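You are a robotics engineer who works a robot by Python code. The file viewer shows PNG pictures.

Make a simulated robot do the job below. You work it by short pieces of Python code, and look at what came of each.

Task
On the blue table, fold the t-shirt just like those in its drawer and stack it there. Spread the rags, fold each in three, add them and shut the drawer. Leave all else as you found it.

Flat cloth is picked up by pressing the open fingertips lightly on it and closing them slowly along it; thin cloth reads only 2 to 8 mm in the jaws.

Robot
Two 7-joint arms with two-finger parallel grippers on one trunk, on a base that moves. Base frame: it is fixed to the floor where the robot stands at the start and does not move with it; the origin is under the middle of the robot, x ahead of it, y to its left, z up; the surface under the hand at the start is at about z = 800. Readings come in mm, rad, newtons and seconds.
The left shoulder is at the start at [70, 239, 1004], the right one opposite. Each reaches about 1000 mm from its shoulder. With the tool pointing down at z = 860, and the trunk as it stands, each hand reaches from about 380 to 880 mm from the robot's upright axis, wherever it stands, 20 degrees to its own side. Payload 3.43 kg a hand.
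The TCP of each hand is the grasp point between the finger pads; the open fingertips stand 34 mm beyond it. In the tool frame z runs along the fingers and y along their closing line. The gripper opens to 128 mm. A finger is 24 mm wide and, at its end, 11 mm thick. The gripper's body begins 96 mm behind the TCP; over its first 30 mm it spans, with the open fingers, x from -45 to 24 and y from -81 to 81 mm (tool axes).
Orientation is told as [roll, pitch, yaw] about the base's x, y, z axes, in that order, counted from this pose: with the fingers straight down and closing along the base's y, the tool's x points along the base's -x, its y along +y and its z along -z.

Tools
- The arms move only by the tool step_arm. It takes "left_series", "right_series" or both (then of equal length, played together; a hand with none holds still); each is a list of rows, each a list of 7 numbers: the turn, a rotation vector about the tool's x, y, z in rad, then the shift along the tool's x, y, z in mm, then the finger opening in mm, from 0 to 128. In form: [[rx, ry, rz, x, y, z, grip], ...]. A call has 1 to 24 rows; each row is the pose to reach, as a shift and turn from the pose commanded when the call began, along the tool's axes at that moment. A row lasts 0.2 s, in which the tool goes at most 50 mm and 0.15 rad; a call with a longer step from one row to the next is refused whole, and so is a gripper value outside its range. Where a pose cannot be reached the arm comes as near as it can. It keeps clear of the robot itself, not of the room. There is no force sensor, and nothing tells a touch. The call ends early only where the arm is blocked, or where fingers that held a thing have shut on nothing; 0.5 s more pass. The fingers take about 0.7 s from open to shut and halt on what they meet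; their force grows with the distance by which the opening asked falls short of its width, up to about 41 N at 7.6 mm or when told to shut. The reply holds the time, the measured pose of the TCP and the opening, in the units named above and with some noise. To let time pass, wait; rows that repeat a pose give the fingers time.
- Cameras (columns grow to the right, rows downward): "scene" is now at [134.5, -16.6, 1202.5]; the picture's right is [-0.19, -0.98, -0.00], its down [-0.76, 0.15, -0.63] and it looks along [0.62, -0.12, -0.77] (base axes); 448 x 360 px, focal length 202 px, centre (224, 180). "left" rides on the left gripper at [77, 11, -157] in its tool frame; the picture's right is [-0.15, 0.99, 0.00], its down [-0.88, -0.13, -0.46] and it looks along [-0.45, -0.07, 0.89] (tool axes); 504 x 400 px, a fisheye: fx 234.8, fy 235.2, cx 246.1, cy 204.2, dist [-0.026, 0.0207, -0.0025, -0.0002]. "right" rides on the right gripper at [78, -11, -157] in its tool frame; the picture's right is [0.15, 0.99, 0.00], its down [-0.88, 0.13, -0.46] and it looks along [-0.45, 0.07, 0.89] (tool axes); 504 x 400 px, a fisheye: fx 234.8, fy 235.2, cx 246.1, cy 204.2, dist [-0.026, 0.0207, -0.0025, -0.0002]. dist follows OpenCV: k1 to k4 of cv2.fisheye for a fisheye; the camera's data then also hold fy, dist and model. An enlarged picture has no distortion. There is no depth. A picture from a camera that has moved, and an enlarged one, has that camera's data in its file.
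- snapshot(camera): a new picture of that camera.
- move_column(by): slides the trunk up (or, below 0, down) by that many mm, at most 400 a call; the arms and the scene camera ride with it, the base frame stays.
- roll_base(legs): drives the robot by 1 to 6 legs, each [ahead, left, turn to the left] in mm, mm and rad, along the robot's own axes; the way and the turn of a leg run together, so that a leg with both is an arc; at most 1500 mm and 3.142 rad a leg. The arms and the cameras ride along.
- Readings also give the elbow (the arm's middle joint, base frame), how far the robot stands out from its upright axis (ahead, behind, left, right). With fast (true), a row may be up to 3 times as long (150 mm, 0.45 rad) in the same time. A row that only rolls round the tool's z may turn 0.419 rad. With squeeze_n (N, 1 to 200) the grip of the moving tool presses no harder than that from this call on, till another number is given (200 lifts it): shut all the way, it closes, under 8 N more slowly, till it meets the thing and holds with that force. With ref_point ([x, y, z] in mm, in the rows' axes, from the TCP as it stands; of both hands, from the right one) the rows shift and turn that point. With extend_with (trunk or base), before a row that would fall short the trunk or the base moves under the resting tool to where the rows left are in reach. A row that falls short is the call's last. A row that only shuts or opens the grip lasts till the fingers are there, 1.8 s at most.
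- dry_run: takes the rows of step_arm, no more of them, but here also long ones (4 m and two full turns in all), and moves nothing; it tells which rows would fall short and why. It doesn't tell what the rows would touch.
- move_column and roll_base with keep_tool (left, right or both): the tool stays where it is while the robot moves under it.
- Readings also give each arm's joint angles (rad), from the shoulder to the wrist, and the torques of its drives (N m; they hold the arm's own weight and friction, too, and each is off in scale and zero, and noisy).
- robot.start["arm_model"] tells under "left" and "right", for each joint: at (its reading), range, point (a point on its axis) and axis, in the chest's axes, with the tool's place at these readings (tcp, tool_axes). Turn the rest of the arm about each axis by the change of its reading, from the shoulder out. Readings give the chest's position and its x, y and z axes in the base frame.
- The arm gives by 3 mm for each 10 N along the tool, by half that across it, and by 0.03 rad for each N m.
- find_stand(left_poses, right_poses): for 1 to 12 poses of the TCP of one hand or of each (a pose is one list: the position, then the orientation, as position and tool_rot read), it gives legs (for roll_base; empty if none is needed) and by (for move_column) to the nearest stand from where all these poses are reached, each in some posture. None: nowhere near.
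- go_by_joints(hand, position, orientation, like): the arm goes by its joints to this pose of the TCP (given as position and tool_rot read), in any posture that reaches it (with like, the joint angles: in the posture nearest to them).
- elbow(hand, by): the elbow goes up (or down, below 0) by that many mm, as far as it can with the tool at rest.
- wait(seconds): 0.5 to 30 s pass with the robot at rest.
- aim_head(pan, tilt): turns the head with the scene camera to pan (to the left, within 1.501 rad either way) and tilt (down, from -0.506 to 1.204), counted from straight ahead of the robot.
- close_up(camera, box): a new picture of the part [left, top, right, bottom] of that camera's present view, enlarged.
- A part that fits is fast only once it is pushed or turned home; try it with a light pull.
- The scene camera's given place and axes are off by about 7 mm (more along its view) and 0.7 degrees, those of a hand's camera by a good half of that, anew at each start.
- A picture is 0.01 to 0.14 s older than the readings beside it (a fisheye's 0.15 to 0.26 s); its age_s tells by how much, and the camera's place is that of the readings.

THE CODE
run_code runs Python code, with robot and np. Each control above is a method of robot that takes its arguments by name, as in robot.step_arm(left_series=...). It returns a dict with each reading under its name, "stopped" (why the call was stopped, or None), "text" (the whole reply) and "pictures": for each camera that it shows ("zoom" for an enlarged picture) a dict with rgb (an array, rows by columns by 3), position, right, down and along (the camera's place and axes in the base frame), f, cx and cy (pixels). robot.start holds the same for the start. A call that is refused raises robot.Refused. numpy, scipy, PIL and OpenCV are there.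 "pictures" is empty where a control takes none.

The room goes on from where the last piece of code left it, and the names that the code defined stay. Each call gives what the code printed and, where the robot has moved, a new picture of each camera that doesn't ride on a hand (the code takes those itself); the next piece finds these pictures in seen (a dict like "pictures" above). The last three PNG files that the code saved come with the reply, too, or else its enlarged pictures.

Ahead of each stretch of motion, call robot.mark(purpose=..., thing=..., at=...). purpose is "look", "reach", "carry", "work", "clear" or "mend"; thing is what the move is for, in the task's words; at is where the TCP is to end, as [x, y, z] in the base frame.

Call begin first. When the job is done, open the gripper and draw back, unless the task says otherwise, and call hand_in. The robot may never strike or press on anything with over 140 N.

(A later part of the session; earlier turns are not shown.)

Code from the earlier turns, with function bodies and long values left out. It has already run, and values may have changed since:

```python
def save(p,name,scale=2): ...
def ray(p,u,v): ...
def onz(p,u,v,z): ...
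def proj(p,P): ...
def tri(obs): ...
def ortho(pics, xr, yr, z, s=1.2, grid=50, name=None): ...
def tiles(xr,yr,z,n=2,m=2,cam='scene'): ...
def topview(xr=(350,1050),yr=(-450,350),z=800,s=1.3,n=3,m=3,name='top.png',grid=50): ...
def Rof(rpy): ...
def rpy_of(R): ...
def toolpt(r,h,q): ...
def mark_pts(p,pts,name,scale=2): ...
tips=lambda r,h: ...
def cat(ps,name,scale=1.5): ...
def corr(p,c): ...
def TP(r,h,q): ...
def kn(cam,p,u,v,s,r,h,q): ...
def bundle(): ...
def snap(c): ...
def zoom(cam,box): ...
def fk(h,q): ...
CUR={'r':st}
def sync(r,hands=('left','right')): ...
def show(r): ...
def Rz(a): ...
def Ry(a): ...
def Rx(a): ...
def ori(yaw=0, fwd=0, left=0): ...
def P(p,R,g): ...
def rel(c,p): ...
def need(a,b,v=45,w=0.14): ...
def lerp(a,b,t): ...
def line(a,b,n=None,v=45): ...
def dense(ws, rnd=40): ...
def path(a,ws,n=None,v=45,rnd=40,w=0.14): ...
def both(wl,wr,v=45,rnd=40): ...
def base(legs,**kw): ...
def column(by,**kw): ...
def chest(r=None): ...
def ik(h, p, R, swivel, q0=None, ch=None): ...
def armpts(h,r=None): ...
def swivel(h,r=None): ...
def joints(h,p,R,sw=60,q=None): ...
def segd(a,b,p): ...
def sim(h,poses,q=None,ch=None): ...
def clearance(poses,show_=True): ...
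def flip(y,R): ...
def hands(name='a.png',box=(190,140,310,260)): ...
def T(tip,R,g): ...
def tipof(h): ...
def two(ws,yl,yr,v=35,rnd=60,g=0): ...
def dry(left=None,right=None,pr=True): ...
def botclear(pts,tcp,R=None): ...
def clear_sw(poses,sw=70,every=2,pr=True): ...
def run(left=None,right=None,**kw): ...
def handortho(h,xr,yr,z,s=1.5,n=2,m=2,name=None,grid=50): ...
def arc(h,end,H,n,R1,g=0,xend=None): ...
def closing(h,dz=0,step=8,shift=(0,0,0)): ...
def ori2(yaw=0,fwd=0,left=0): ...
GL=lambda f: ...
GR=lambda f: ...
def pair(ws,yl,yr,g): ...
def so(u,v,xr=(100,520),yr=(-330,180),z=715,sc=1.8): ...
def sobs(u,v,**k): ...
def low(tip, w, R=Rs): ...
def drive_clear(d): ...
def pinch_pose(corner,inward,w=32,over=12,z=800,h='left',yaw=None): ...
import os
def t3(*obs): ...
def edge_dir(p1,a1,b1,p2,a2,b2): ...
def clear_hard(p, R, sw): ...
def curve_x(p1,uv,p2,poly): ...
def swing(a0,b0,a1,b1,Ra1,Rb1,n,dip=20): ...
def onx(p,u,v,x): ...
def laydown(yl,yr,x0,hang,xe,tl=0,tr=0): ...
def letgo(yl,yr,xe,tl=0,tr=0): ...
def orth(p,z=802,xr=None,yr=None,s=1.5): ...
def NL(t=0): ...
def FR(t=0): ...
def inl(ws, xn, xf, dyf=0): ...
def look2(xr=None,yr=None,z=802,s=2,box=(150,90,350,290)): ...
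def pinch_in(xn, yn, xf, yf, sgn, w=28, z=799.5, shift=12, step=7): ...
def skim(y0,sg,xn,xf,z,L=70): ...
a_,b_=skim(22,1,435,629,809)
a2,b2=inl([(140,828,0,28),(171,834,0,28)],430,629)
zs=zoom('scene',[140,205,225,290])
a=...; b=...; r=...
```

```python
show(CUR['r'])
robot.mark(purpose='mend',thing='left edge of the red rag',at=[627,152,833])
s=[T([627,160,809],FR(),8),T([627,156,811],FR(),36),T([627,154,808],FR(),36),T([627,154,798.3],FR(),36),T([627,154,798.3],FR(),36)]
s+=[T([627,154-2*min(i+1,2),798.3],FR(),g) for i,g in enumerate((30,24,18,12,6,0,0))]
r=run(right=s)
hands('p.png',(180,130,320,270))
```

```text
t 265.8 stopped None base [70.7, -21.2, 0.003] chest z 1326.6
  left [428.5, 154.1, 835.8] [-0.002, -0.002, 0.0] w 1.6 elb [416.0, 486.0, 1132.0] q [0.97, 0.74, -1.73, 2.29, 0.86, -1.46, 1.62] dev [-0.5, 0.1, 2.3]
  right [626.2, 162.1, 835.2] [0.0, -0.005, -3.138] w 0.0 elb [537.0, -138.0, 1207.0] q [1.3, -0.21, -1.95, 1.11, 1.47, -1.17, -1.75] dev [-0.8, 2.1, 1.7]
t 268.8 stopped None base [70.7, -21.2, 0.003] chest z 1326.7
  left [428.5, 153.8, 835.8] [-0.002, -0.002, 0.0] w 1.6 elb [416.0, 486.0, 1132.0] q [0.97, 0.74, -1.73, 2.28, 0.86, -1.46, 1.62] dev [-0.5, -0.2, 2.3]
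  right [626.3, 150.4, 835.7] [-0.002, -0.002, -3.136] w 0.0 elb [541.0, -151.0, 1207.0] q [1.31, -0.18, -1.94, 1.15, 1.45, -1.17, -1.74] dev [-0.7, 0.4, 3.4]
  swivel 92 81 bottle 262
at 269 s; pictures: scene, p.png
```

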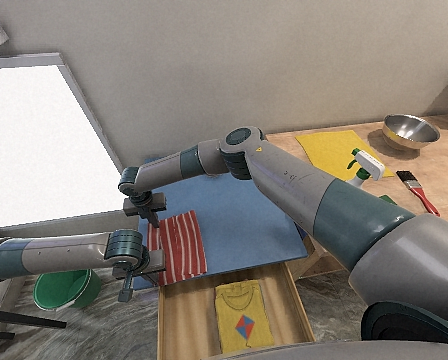

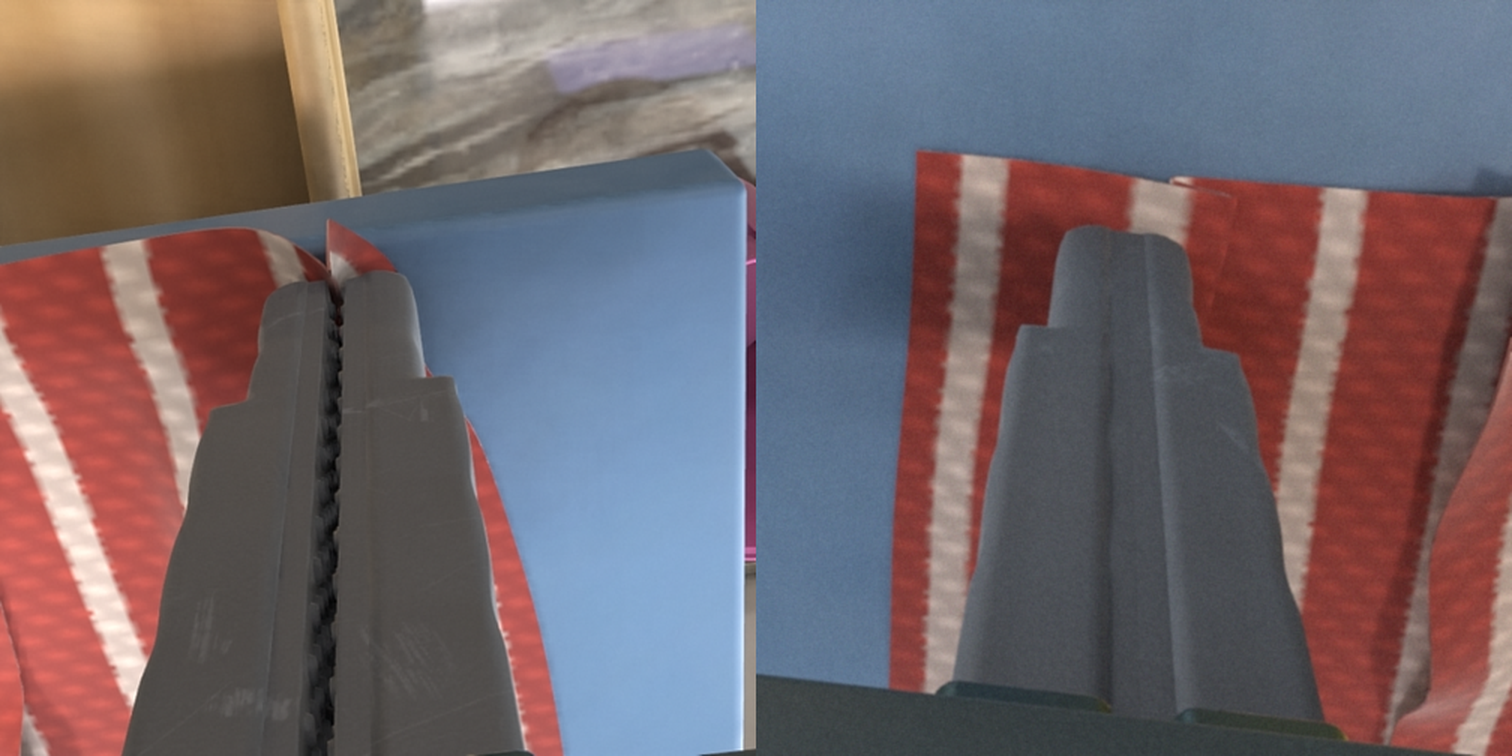

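```python
robot.mark(purpose='mend',thing='left edge of the red rag',at=[615,163,856])
r=run(right=[T([627,150,811],FR(),0),T([620,158,822],FR(),20),T([615,163,822],FR(),40)])
b=zoom('right',(170,140,330,300));zs=zoom('scene',[135,200,205,265]);cat([b,zs],'h.png',2)
pr=snap('right');save(orth(pr,803,(500,680),(-40,230),4),'o.png',1);os.remove('_o.png')
```

```text
t 269.9 stopped None base [70.7, -21.1, 0.003] chest z 1328.1
  left [428.5, 153.9, 835.8] [-0.004, 0.0, 0.0] w 1.6 elb [416.0, 486.0, 1132.0] q [0.97, 0.74, -1.73, 2.28, 0.85, -1.46, 1.62] dev [-0.5, -0.1, 2.3]
  right [614.2, 163.6, 857.3] [0.0, -0.003, -3.138] w 40.3 elb [543.0, -144.0, 1222.0] q [1.34, -0.2, -1.94, 1.2, 1.47, -1.19, -1.69] dev [-0.8, 0.6, 1.3]
  swivel 92 80 bottle 272
at 270 s; pictures: scene, h.png, o.png
```

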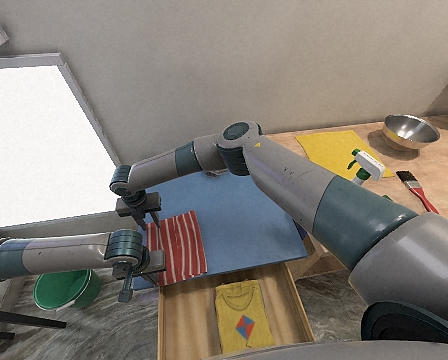

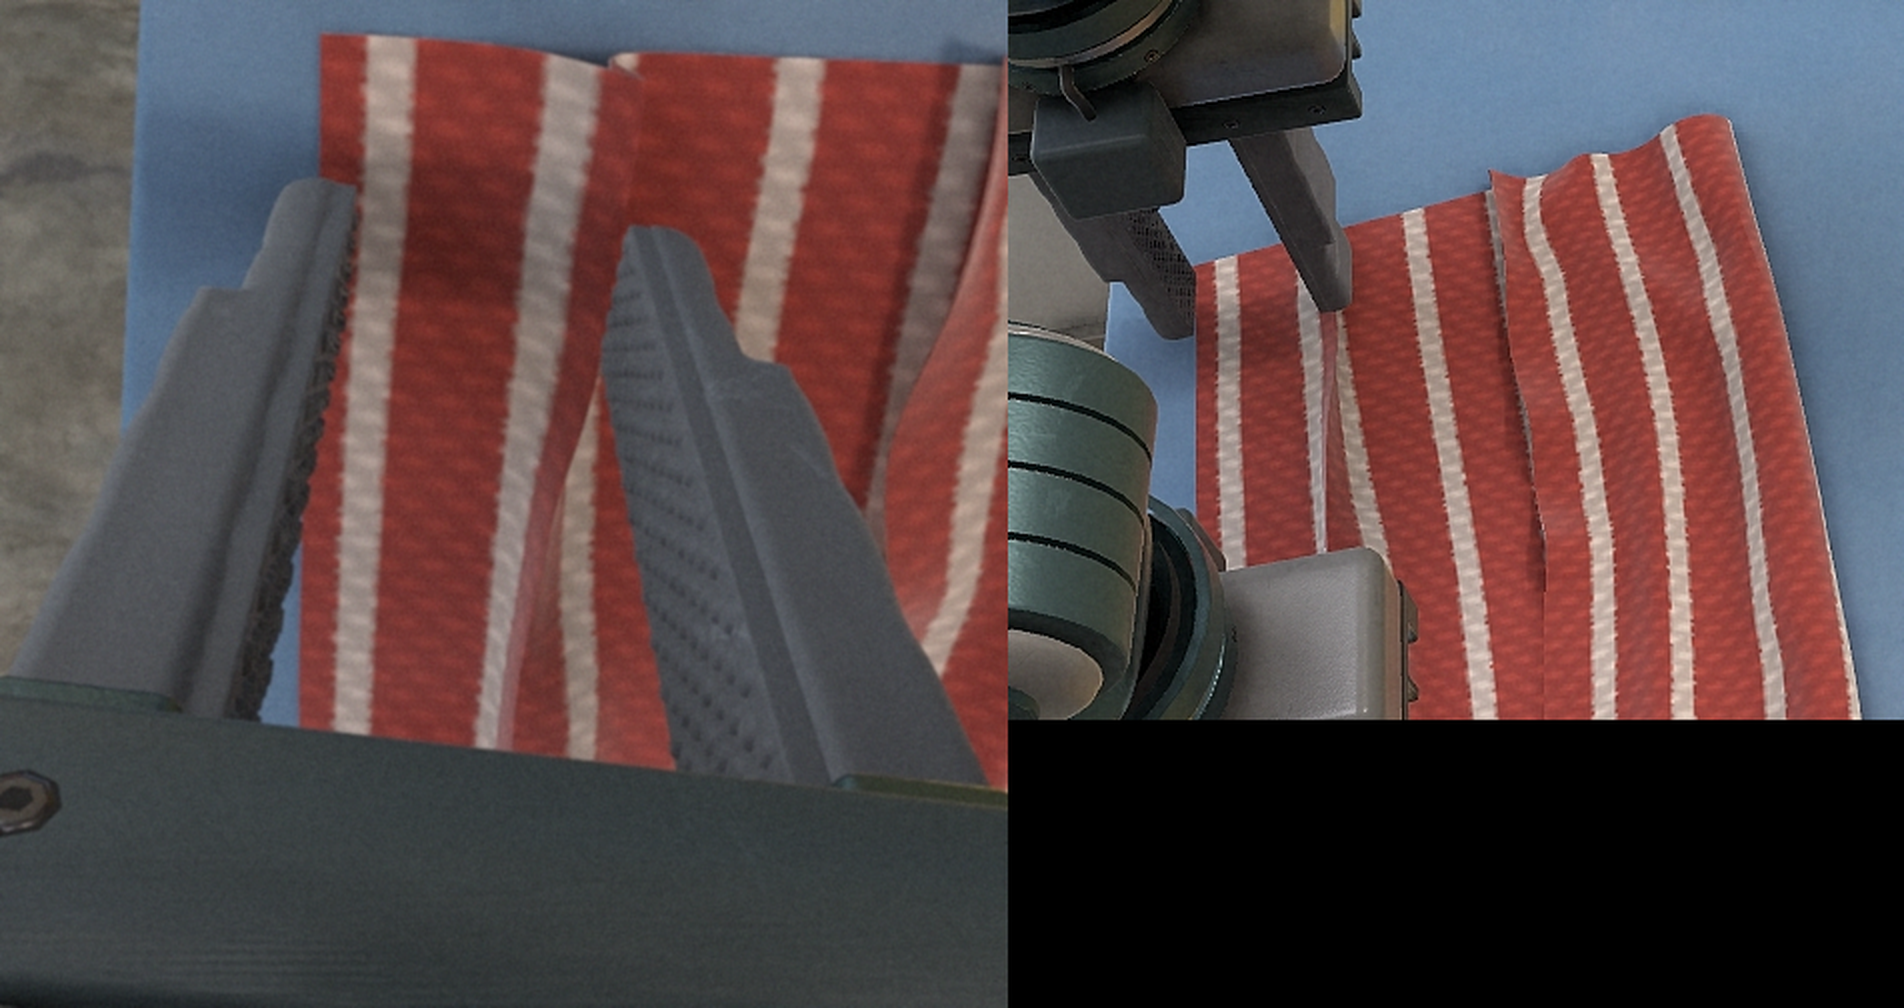

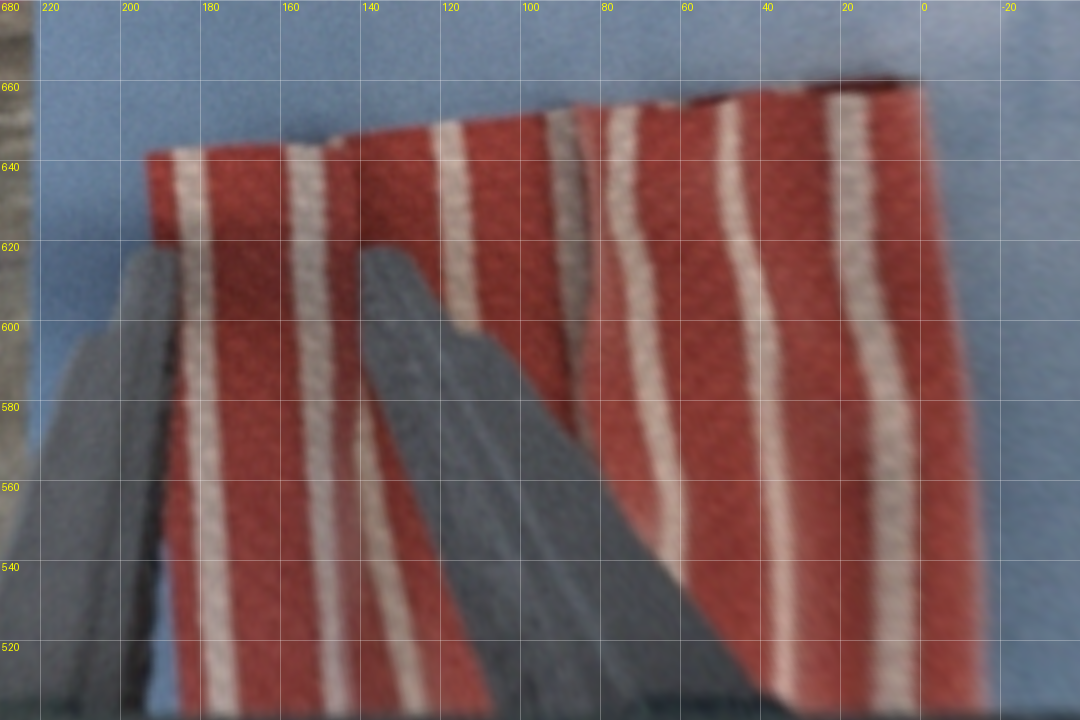

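```python
robot.mark(purpose='mend',thing='left edge of the red rag',at=[620,168,832])
s=[T([620,173,812],FR(),27),T([620,173.5,804],FR(),27),T([620,173.5,797.5],FR(),27),T([620,173.5,797.5],FR(),27)]
s+=[T([620,173.5-1.2*min(i+1,5),797.5],FR(),g) for i,g in enumerate((22,17,12,6,0,0))]
r=run(right=s)
hands('p.png',(180,130,320,270))
```

```text
t 272.3 stopped None base [70.7, -21.1, 0.003] chest z 1328.2
  left [428.5, 153.8, 835.8] [-0.004, -0.002, 0.0] w 1.6 elb [416.0, 486.0, 1132.0] q [0.97, 0.74, -1.73, 2.28, 0.85, -1.46, 1.62] dev [-0.5, -0.2, 2.3]
  right [619.8, 169.4, 835.0] [-0.002, -0.004, -3.136] w 7.4 elb [535.0, -133.0, 1205.0] q [1.29, -0.22, -1.94, 1.11, 1.46, -1.18, -1.74] dev [-0.2, 1.9, 3.5]
  swivel 92 82 bottle 278
at 272 s; pictures: scene, p.png
```

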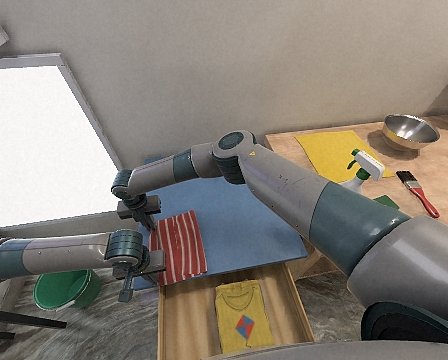

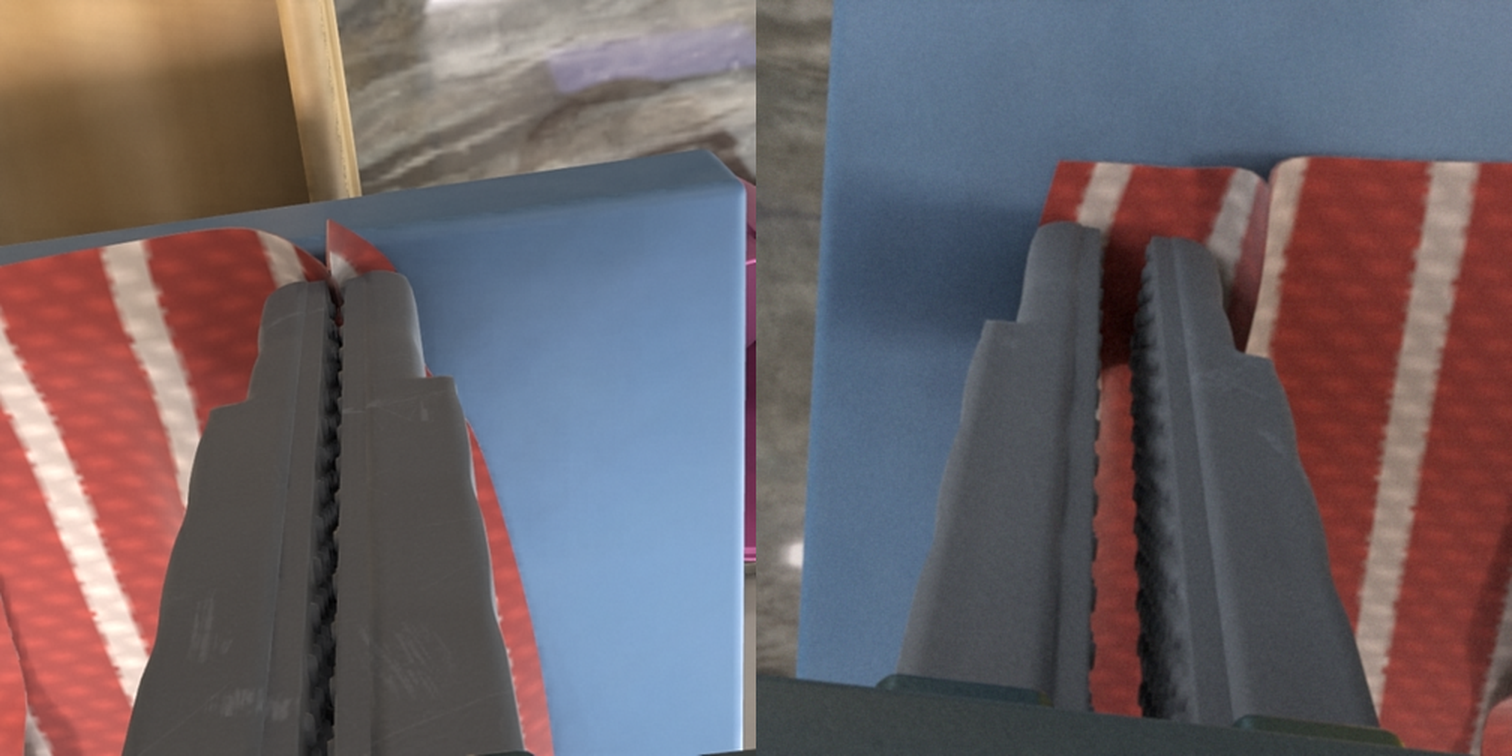

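```python
r=robot.wait(seconds=0.5);show(r)
b=zoom('right',(210,150,300,240));zs=zoom('scene',[140,205,180,245]);cat([b,zs],'h.png',2)
```

```text
t 272.8 stopped None base [70.7, -21.2, 0.003] chest z 1328.2
  left [428.5, 153.8, 835.8] [-0.004, -0.002, 0.0] w 1.6 elb [416.0, 486.0, 1132.0] q [0.97, 0.74, -1.73, 2.28, 0.85, -1.46, 1.62] dev [-0.5, -0.2, 2.3]
  right [619.8, 169.2, 835.0] [-0.002, -0.004, -3.136] w 7.4 elb [535.0, -134.0, 1205.0] q [1.29, -0.22, -1.94, 1.11, 1.45, -1.18, -1.74] dev [-0.2, 1.7, 3.5]
at 273 s; pictures: scene, h.png
```

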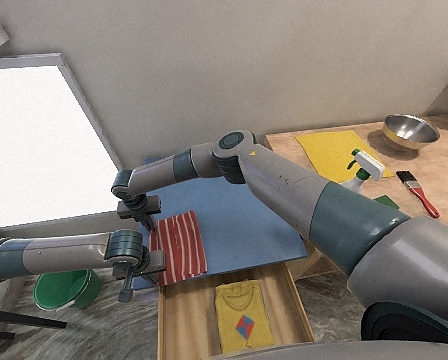

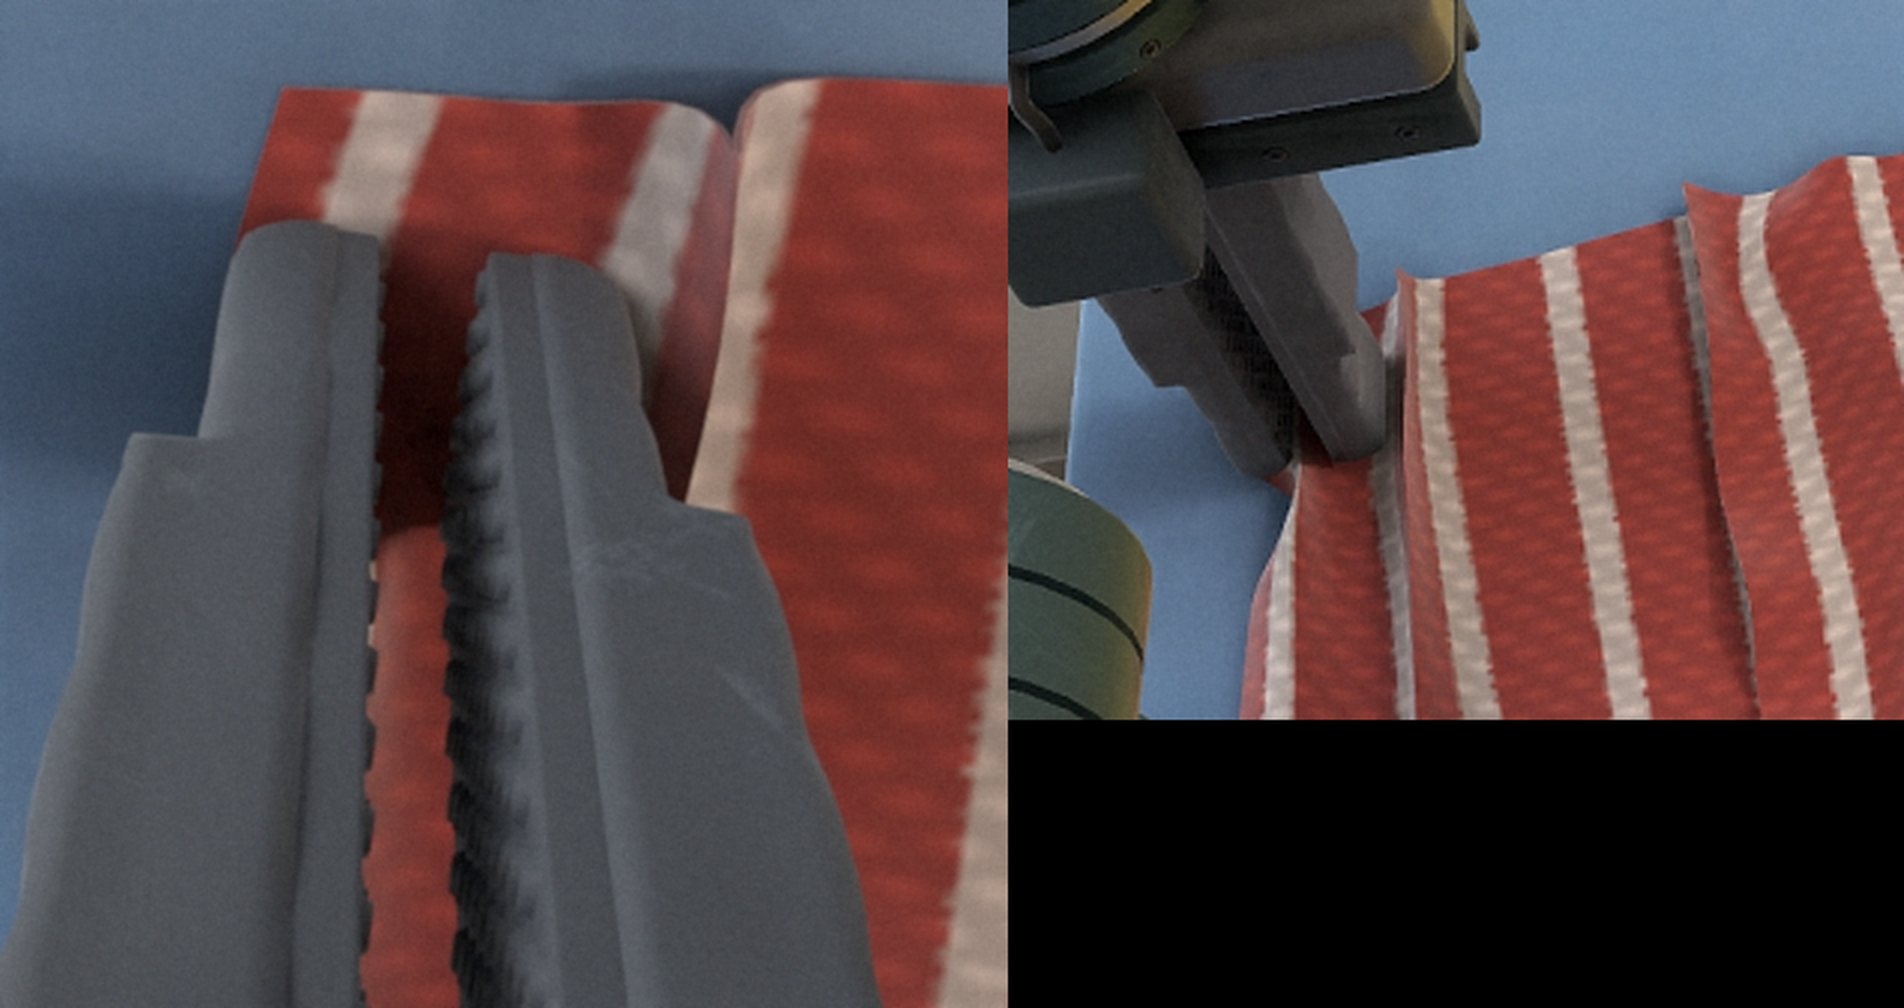

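```python
robot.mark(purpose='work',thing='fold the red rag in three',at=[438,37,848])
L=arc('left',[438,49,817],64,10,NL(22));R_=arc('right',[630,70,817],64,10,FR(22))
r=run(left=L[:3],right=R_[:3],quiet=True);print(r['left_grip_width'],r['right_grip_width'])
if min(r['left_grip_width'],r['right_grip_width'])>0.9:
    r=run(left=L[3:],right=R_[3:])
a,b=look2((390,700),(-60,240),z=806)
```

```text
1.6 1.6
t 277.2 stopped None base [70.7, -21.2, 0.003] chest z 1327.5
  left [436.8, 35.8, 849.5] [0.381, -0.002, 0.002] w 1.6 elb [532.0, 261.0, 1153.0] q [1.18, 0.16, -1.94, 2.0, 1.17, -1.73, 1.96] dev [-1.2, -0.5, 1.0]
  right [629.7, 58.6, 849.4] [-0.384, 0.0, -3.136] w 1.6 elb [545.0, -334.0, 1196.0] q [1.27, 0.25, -1.86, 1.56, 1.35, -0.84, -1.78] dev [-0.3, 1.3, 0.9]
  swivel 91 84 bottle 85
at 277 s; pictures: scene, h.png, o.png
```

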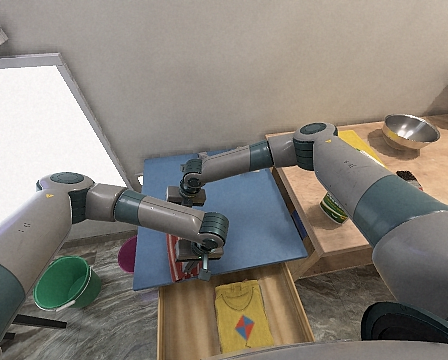

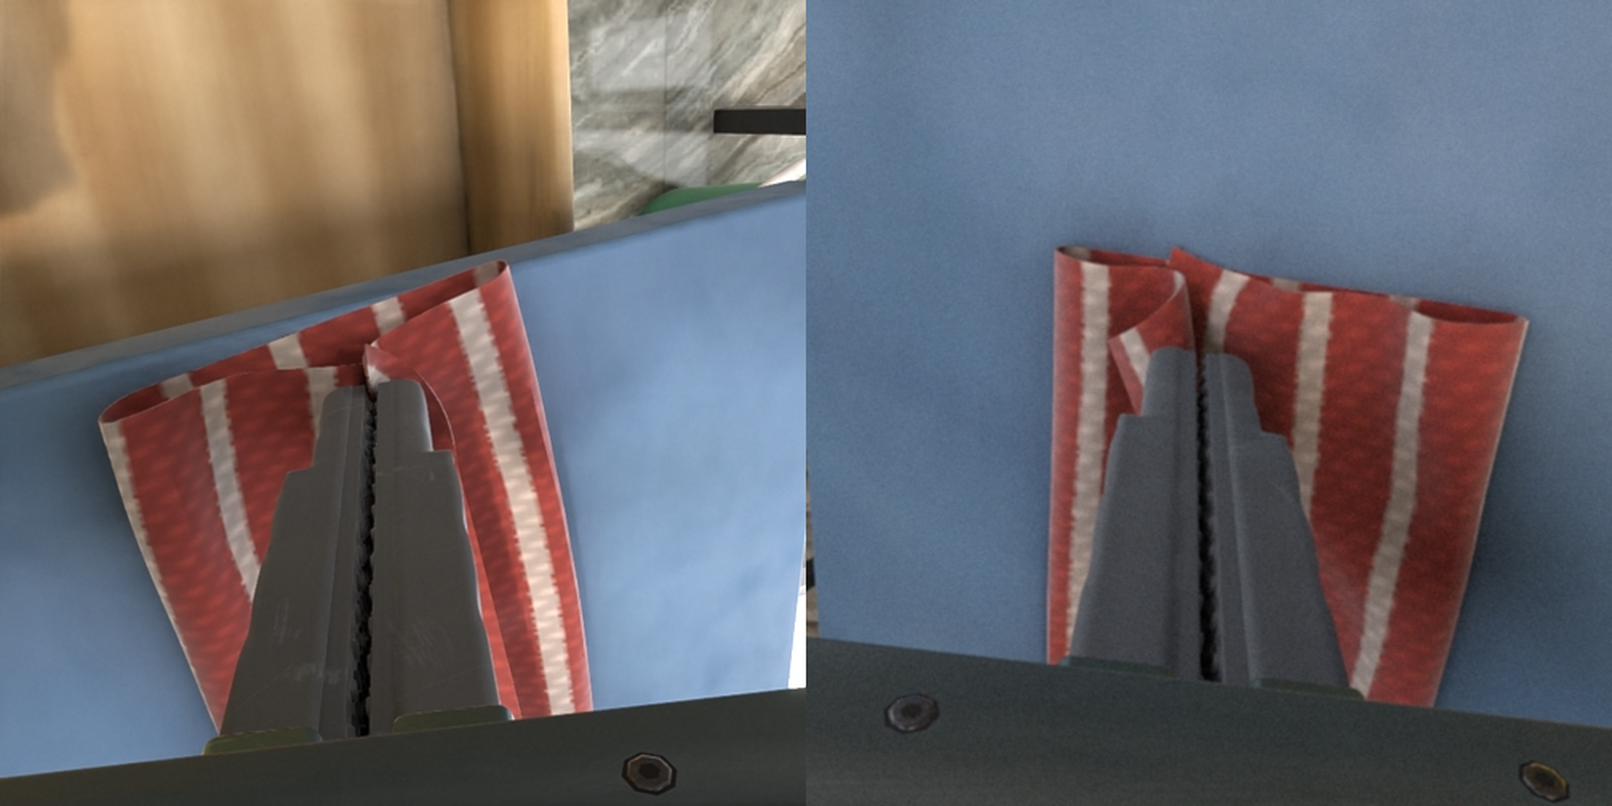

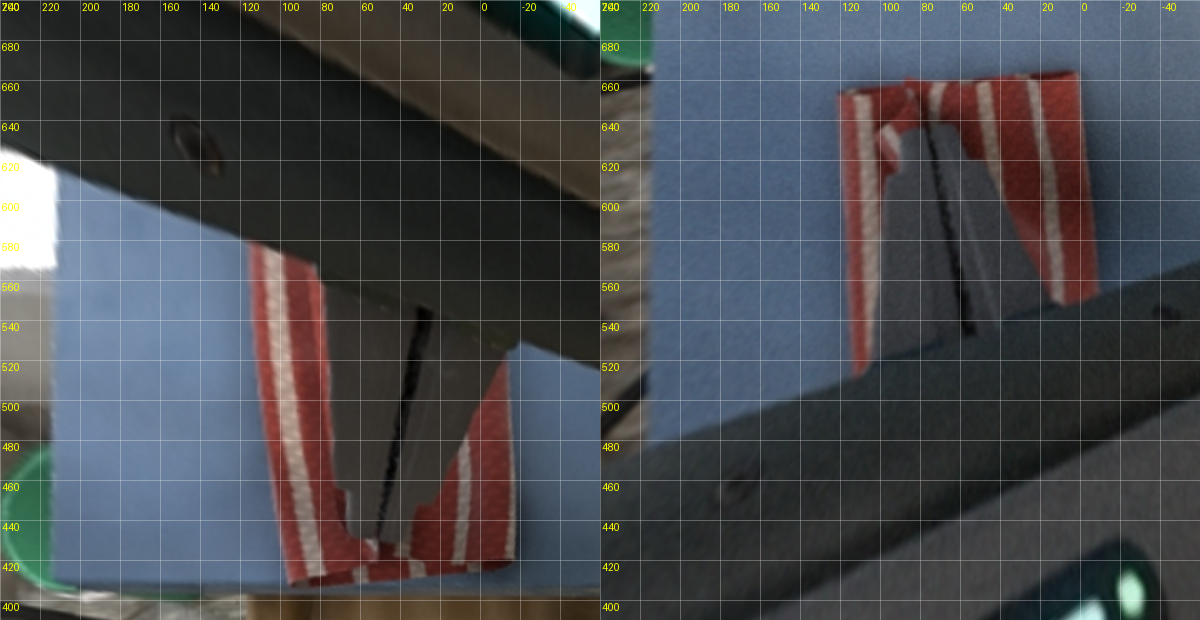

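```python
def skim2(h,p0,d,z,Rf,L=70,t0=22):
    # p0: tip xy at the start, d: unit direction, Rf(t): orientation for tilt t
    p0=np.array(p0,float);d=np.array(d,float)
    return [T([*(p0+d*s),z+dz],Rf(t0*f),g) for s,dz,f,g in [(5,4,.8,12),(13,2.5,.55,22),(30,1,.3,24),(50,0,.15,24),(L,0,0,24)]]
d=np.array([.1,-.995])
L=[T([439,42,818],NL(22),0),T([440,35,817],NL(22),0)]+skim2('left',(440,35),d,813,NL)
R_=[T([631,59,818],FR(22),0),T([632,48,817],FR(22),0)]+skim2('right',(632,48),d,813,FR)
L+=[T([447,-40,824],NL(),30),T([447,-12,840],NL(),44)];R_+=[T([639,-27,824],FR(),30),T([639,4,840],FR(),44)]
robot.mark(purpose='work',thing='fold the red rag in three',at=list(L[-1][0]))
r=run(left=L,right=R_)
a,b=look2((390,700),(-80,220),z=807)
zs=zoom('scene',[140,205,225,290]);save(zs,'zs.png',1.5)
```

```text
t 279.5 stopped None base [70.7, -21.0, 0.003] chest z 1327.2
  left [446.0, -12.5, 874.9] [-0.002, -0.003, 0.0] w 44.3 elb [525.0, 311.1, 1157.0] q [1.17, 0.28, -1.82, 2.13, 1.05, -1.49, 1.91] dev [-1.0, -0.5, 0.9]
  right [639.0, 5.6, 875.2] [-0.005, -0.004, -3.14] w 43.7 elb [564.0, -297.0, 1252.0] q [1.42, 0.16, -1.95, 1.54, 1.42, -1.16, -1.7] dev [0.0, 1.6, 1.2]
  swivel 95 76 bottle 143
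at 280 s; pictures: scene, h.png, o.png, zs.png
```

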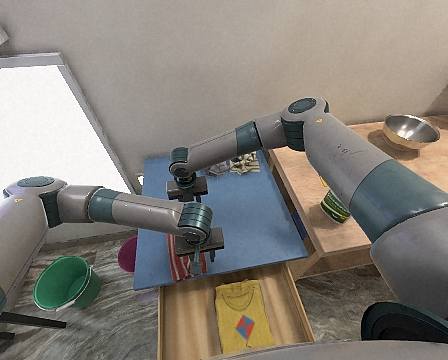

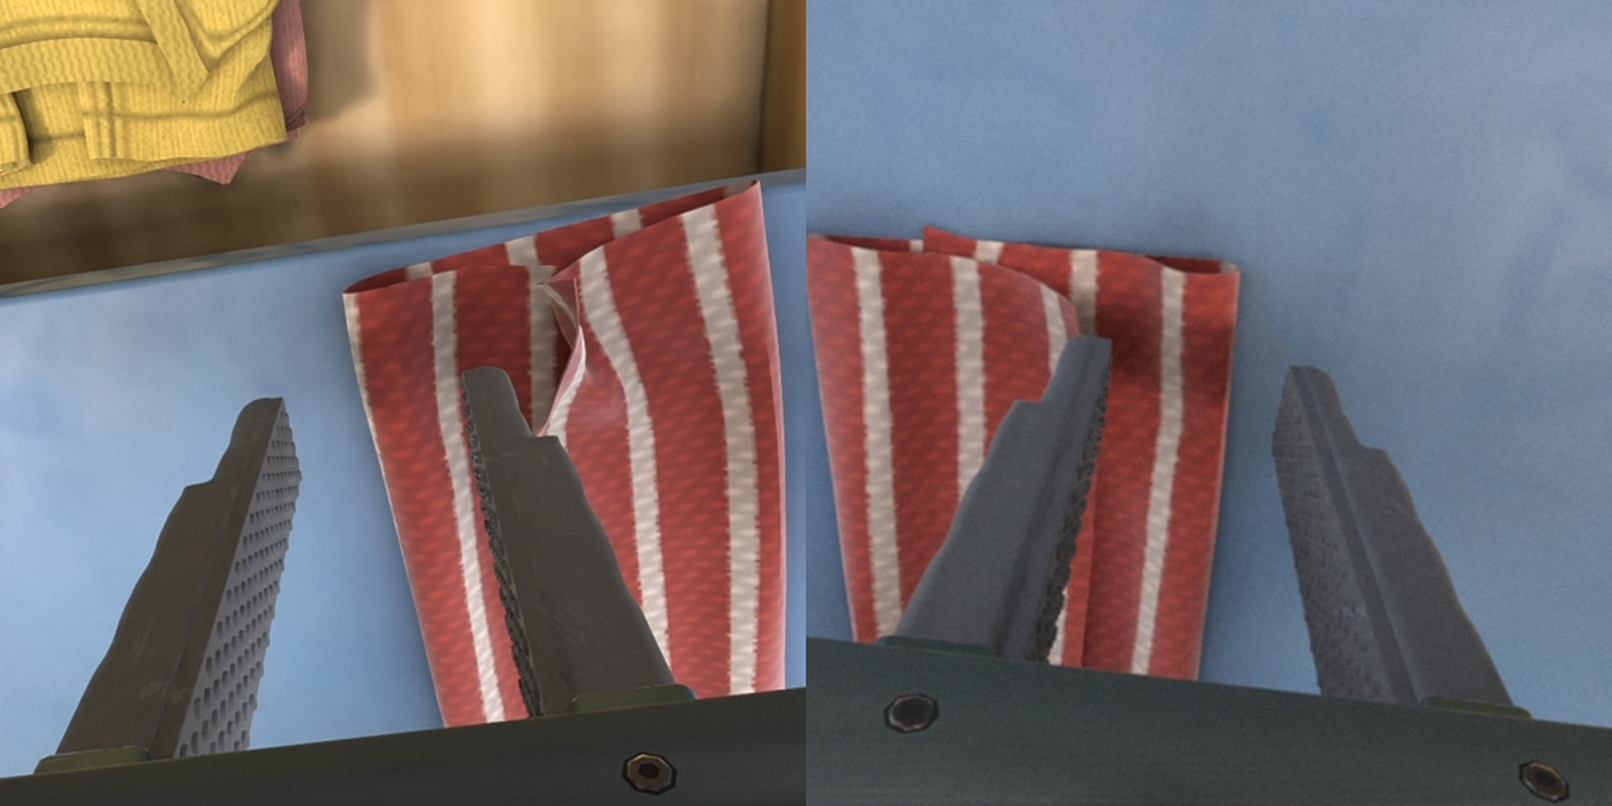

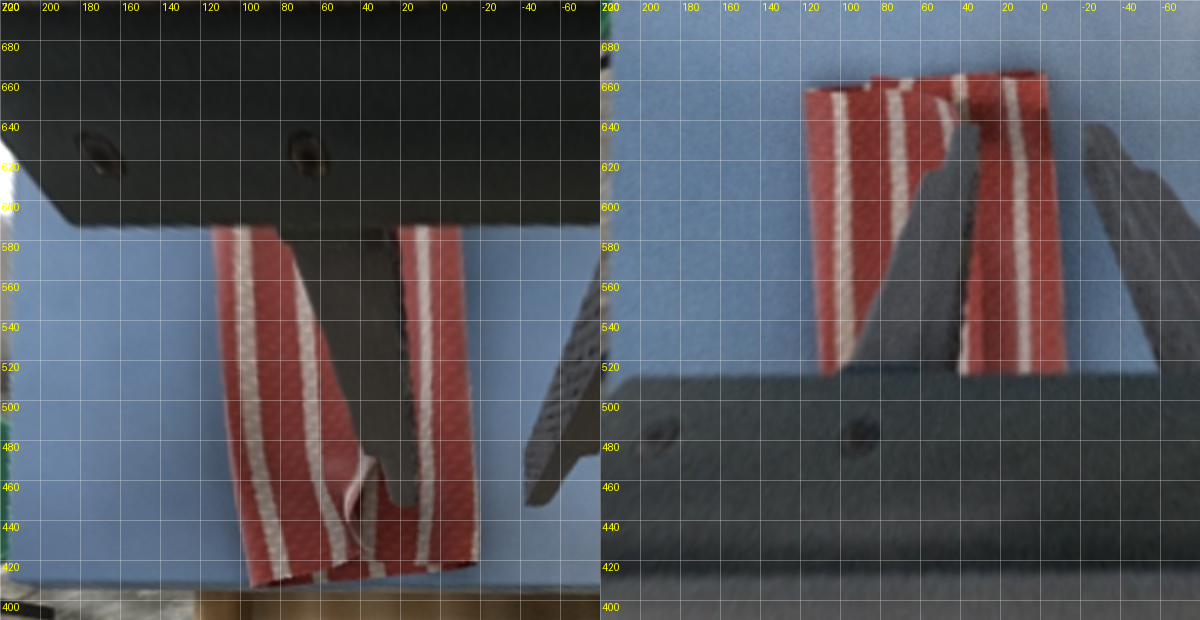

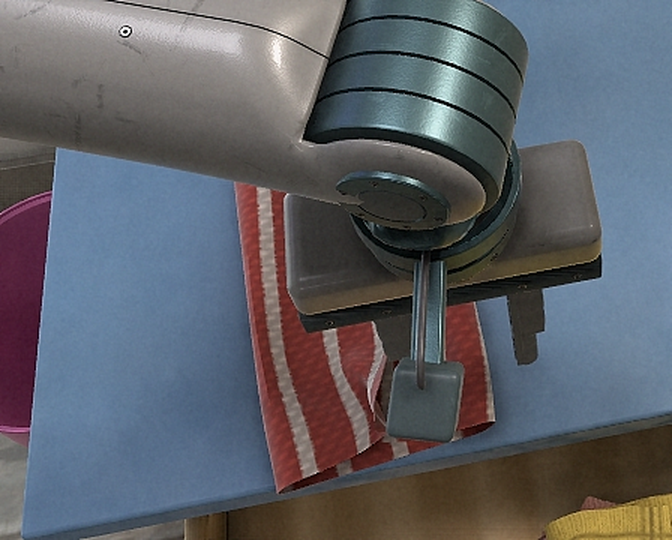

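```python
robot.mark(purpose='mend',thing='second fold of the red rag',at=[447,40,870])
S=both([T([447,38,838],NL(),40)],[T([632,42,838],FR(),40)],v=25)
a0=zoom('left',(215,140,335,260));b0=zoom('right',(170,140,290,260))
r=run(**S)
a=zoom('left',(185,140,315,270));b=zoom('right',(185,140,315,270));cat([a0,b0],'h0.png',1.8);cat([a,b],'h.png',1.8)
```

```text
t 280.7 stopped None base [70.7, -21.1, 0.003] chest z 1327.7
  left [445.7, 37.6, 872.8] [0.0, -0.002, 0.0] w 41.5 elb [513.0, 362.0, 1167.0] q [1.18, 0.41, -1.85, 2.2, 1.02, -1.46, 1.87] dev [-1.3, -0.4, 0.8]
  right [631.8, 44.1, 873.5] [-0.003, -0.005, -3.14] w 40.6 elb [564.0, -262.0, 1244.0] q [1.4, 0.08, -1.94, 1.48, 1.43, -1.18, -1.68] dev [-0.2, 2.1, 1.5]
  swivel 92 78 bottle 170
at 281 s; pictures: scene, h0.png, h.png
```

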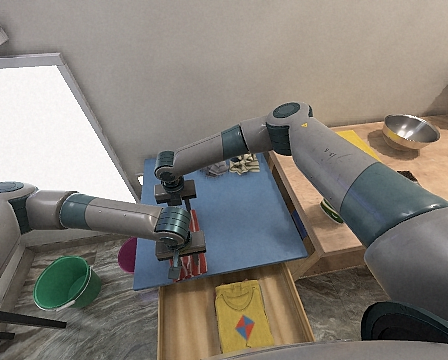

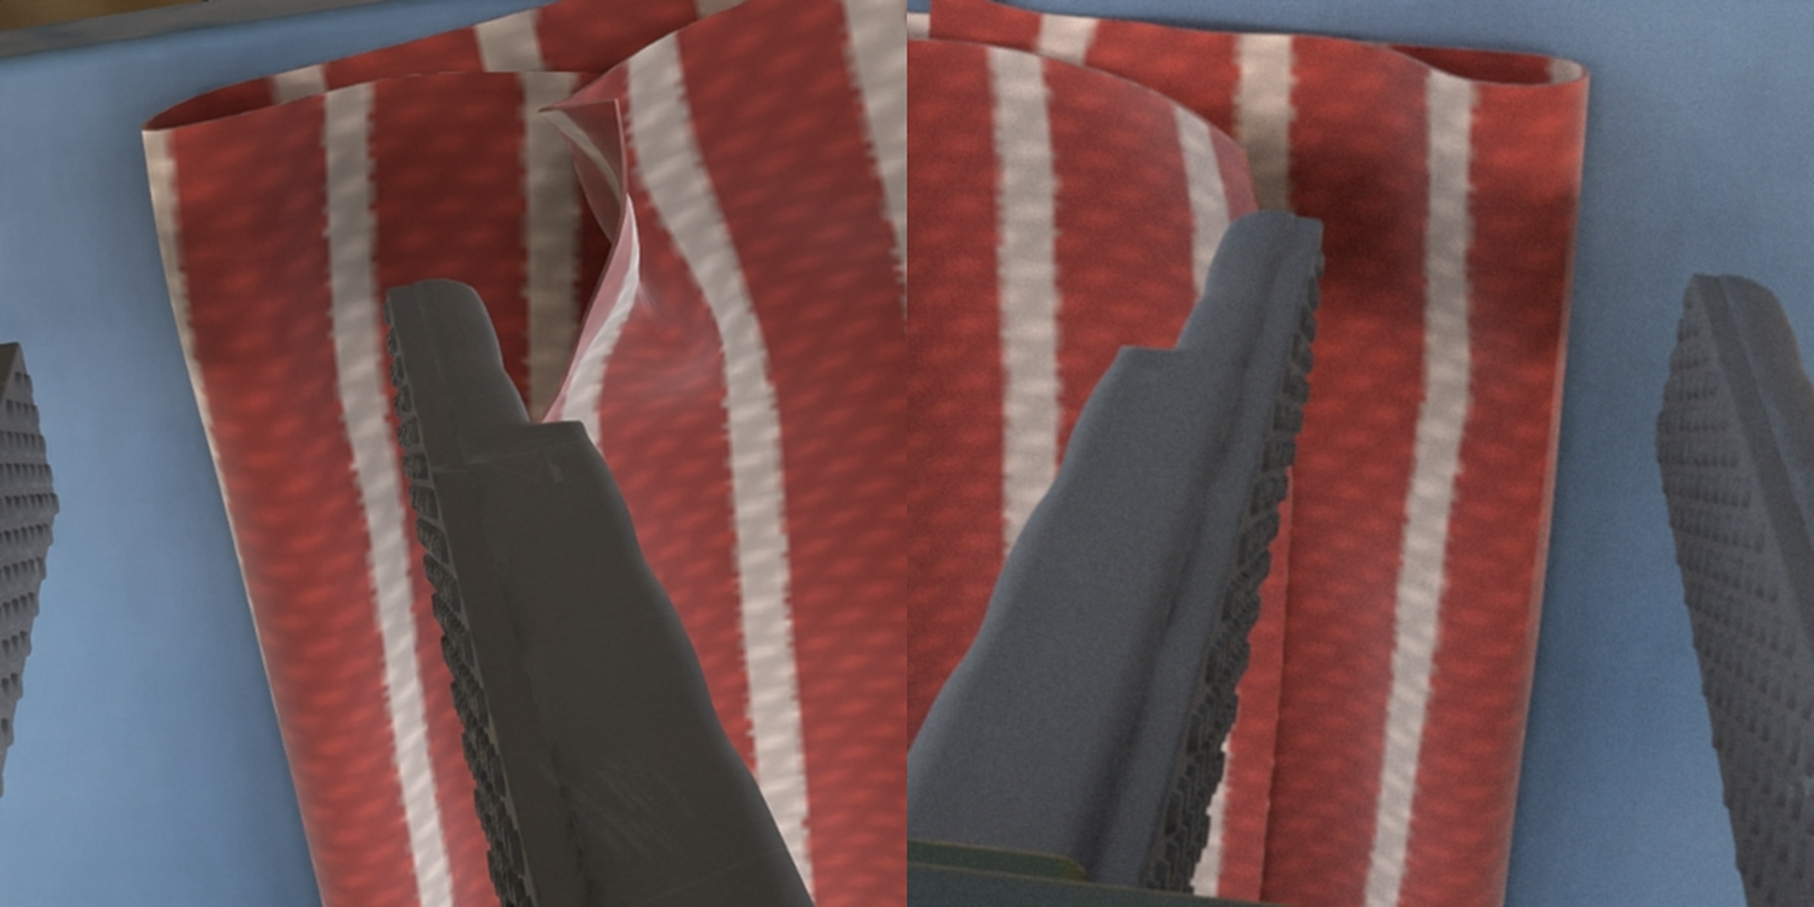

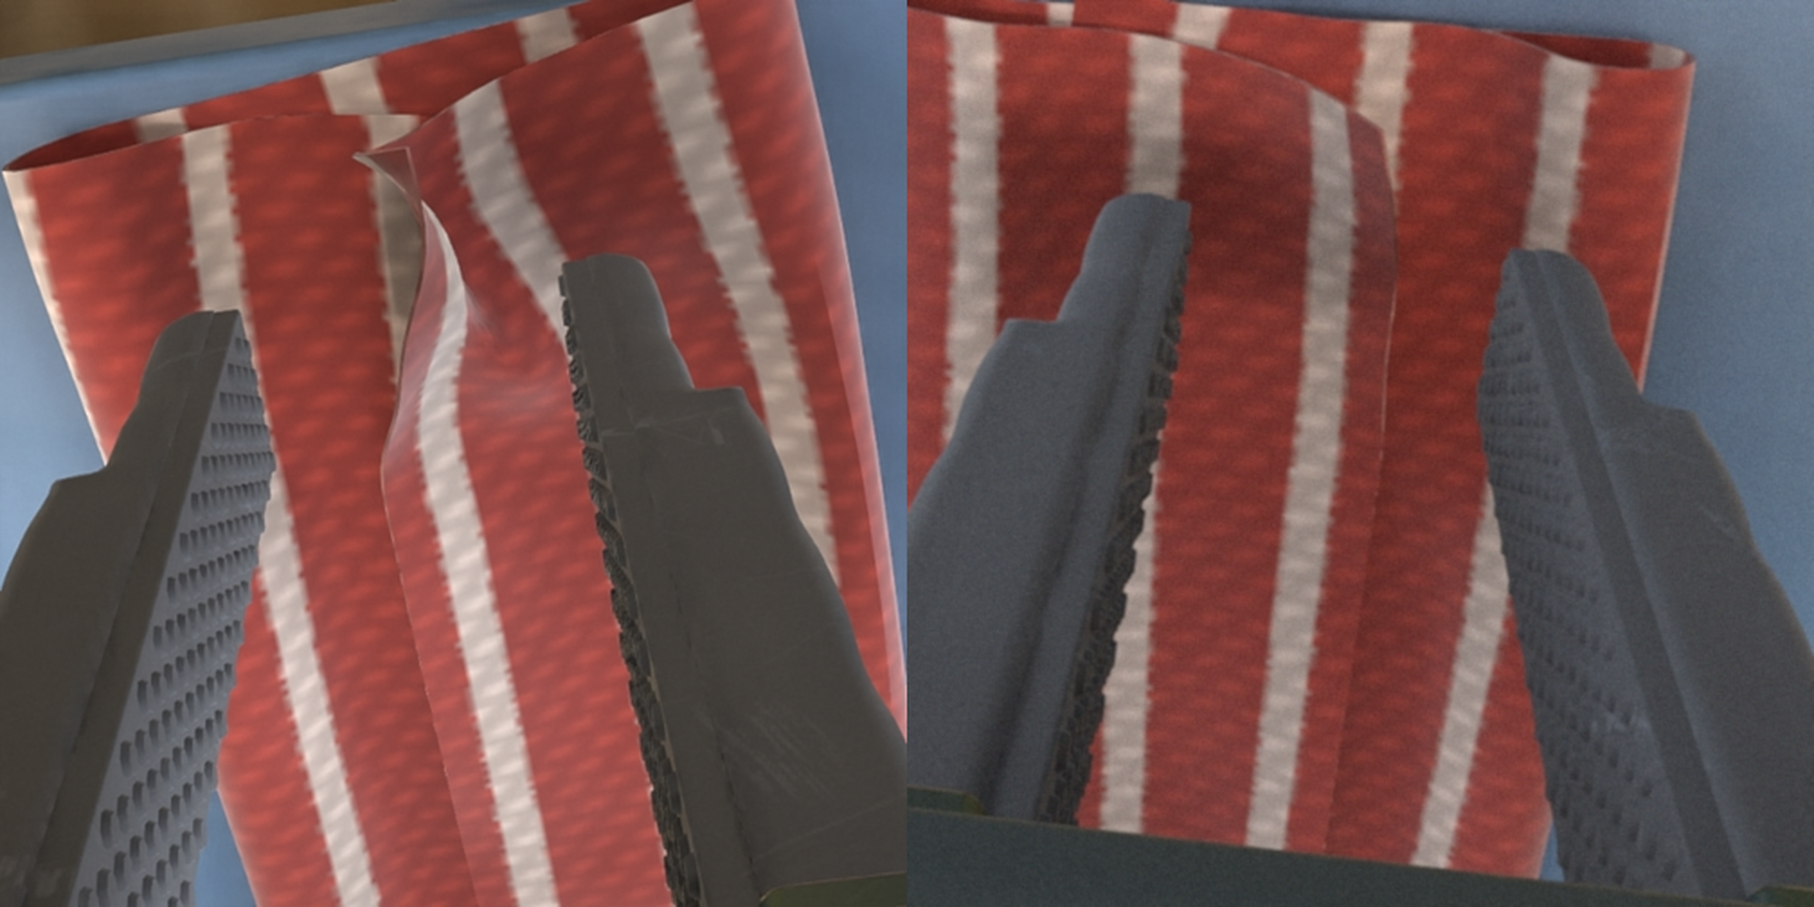

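```python
def t18(*obs): return tri([(p,u/1.8,v/1.8) for p,u,v in obs])
print('near corner',t18((a0,617,100),(a,409,148)),t18((a0,540,108),(a,355,156)),'s10 end',t18((a0,655,47),(a,478,92)))
print('inner s3 end',t18((a0,350,88),(a,205,130)),'loop',t18((a0,142,130),(a,3,171)),'bottom s5',t18((a0,298,70),(a,160,113)))
print('far corner',t18((b0,338,150),(b,476,130)),'s11',t18((b0,278,108),(b,421,100)),'s10',t18((b0,110,52),(b,250,38)),'s3',t18((b0,545,78),(b,664,62)),'loop',t18((b0,680,75),(b,787,62)))
def zp(p,u,v,z,s=1.8): return onz(p,u/s,v/s,z).round(1).tolist()
for uv in [(422,260),(405,360),(383,470),(420,640),(470,860)]: print('L edge',uv,[zp(a,*uv,z) for z in (810,820,830)])
for uv in [(488,280),(478,430),(445,640),(425,830)]: print('R edge',uv,[zp(b,*uv,z) for z in (810,820)])
```

```text
near corner (array([418.6,  41.2, 829.4]), [0.1, 0.1]) (array([420.9,  33.2, 820.5]), [0.3, 0.3]) s10 end (array([418.6,  51. , 806.5]), [0.0, 0.0])
inner s3 end (array([419.2,  10.1, 801.7]), [0.1, 0.1]) loop (array([418.6, -18.7, 809.9]), [0.2, 0.2]) bottom s5 (array([416.5,   3.3, 798.2]), [0.2, 0.2])
far corner (array([648.9,  40.7, 816.1]), [0.1, 0.1]) s11 (array([652.3,  49. , 815. ]), [0.7, 0.7]) s10 (array([653.2,  74.7, 800.5]), [0.1, 0.1]) s3 (array([660.1,  15. , 806.8]), [0.1, 0.1]) loop (array([662.3,  -3.2, 803.8]), [0.3, 0.3])
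L edge (422, 260) [[441.4, 39.4, 810.0], [437.8, 40.0, 820.0], [434.1, 40.6, 830.0]]
L edge (405, 360) [[457.1, 34.3, 810.0], [452.7, 35.2, 820.0], [448.4, 36.0, 830.0]]
L edge (383, 470) [[475.5, 27.9, 810.0], [470.3, 29.0, 820.0], [465.1, 30.1, 830.0]]
L edge (420, 640) [[508.6, 28.8, 810.0], [501.8, 29.8, 820.0], [495.1, 30.9, 830.0]]
L edge (470, 860) [[557.8, 30.5, 810.0], [548.8, 31.5, 820.0], [539.8, 32.5, 830.0]]
R edge (488, 280) [[624.5, 34.7, 810.0], [628.4, 35.7, 820.0]]
R edge (478, 430) [[599.2, 32.1, 810.0], [604.1, 33.2, 820.0]]
R edge (445, 640) [[558.5, 31.1, 810.0], [565.4, 32.2, 820.0]]
R edge (425, 830) [[516.3, 28.3, 810.0], [525.1, 29.5, 820.0]]
at 281 s; pictures: none, as the robot has not moved
```

```python
robot.mark(purpose='mend',thing='second fold of the red rag',at=[436,41,842])
L=[T([438,40,822],NL(),34),T([436,41,808],NL(),30),T([436,41,808],NL(),28)]+[T([436,41,808],NL(),g) for g in (19,10,0,0)]
R_=[T([638,45,820],FR(),32),T([639,45,804],FR(),27),T([639,45,803.5],FR(),27)]+[T([639,45+dy,803.5],FR(),g) for dy,g in ((1,19),(3,10),(4,0),(4,0))]
r=run(left=L,right=R_)
hands('p.png',(180,130,320,270))
```

```text
t 287.6 stopped None base [70.7, -21.2, 0.003] chest z 1328.0
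  left [434.7, 40.7, 843.3] [-0.002, 0.002, 0.002] w 2.5 elb [502.0, 364.0, 1146.0] q [1.13, 0.41, -1.88, 2.18, 0.95, -1.43, 1.87] dev [-1.3, -0.3, 1.3]
  right [638.7, 50.7, 838.5] [0.0, -0.003, -3.138] w 1.2 elb [559.0, -245.0, 1223.0] q [1.35, 0.04, -1.97, 1.38, 1.42, -1.14, -1.72] dev [-0.3, 1.7, 1.0]
  swivel 92 78 bottle 177
at 288 s; pictures: scene, p.png
```

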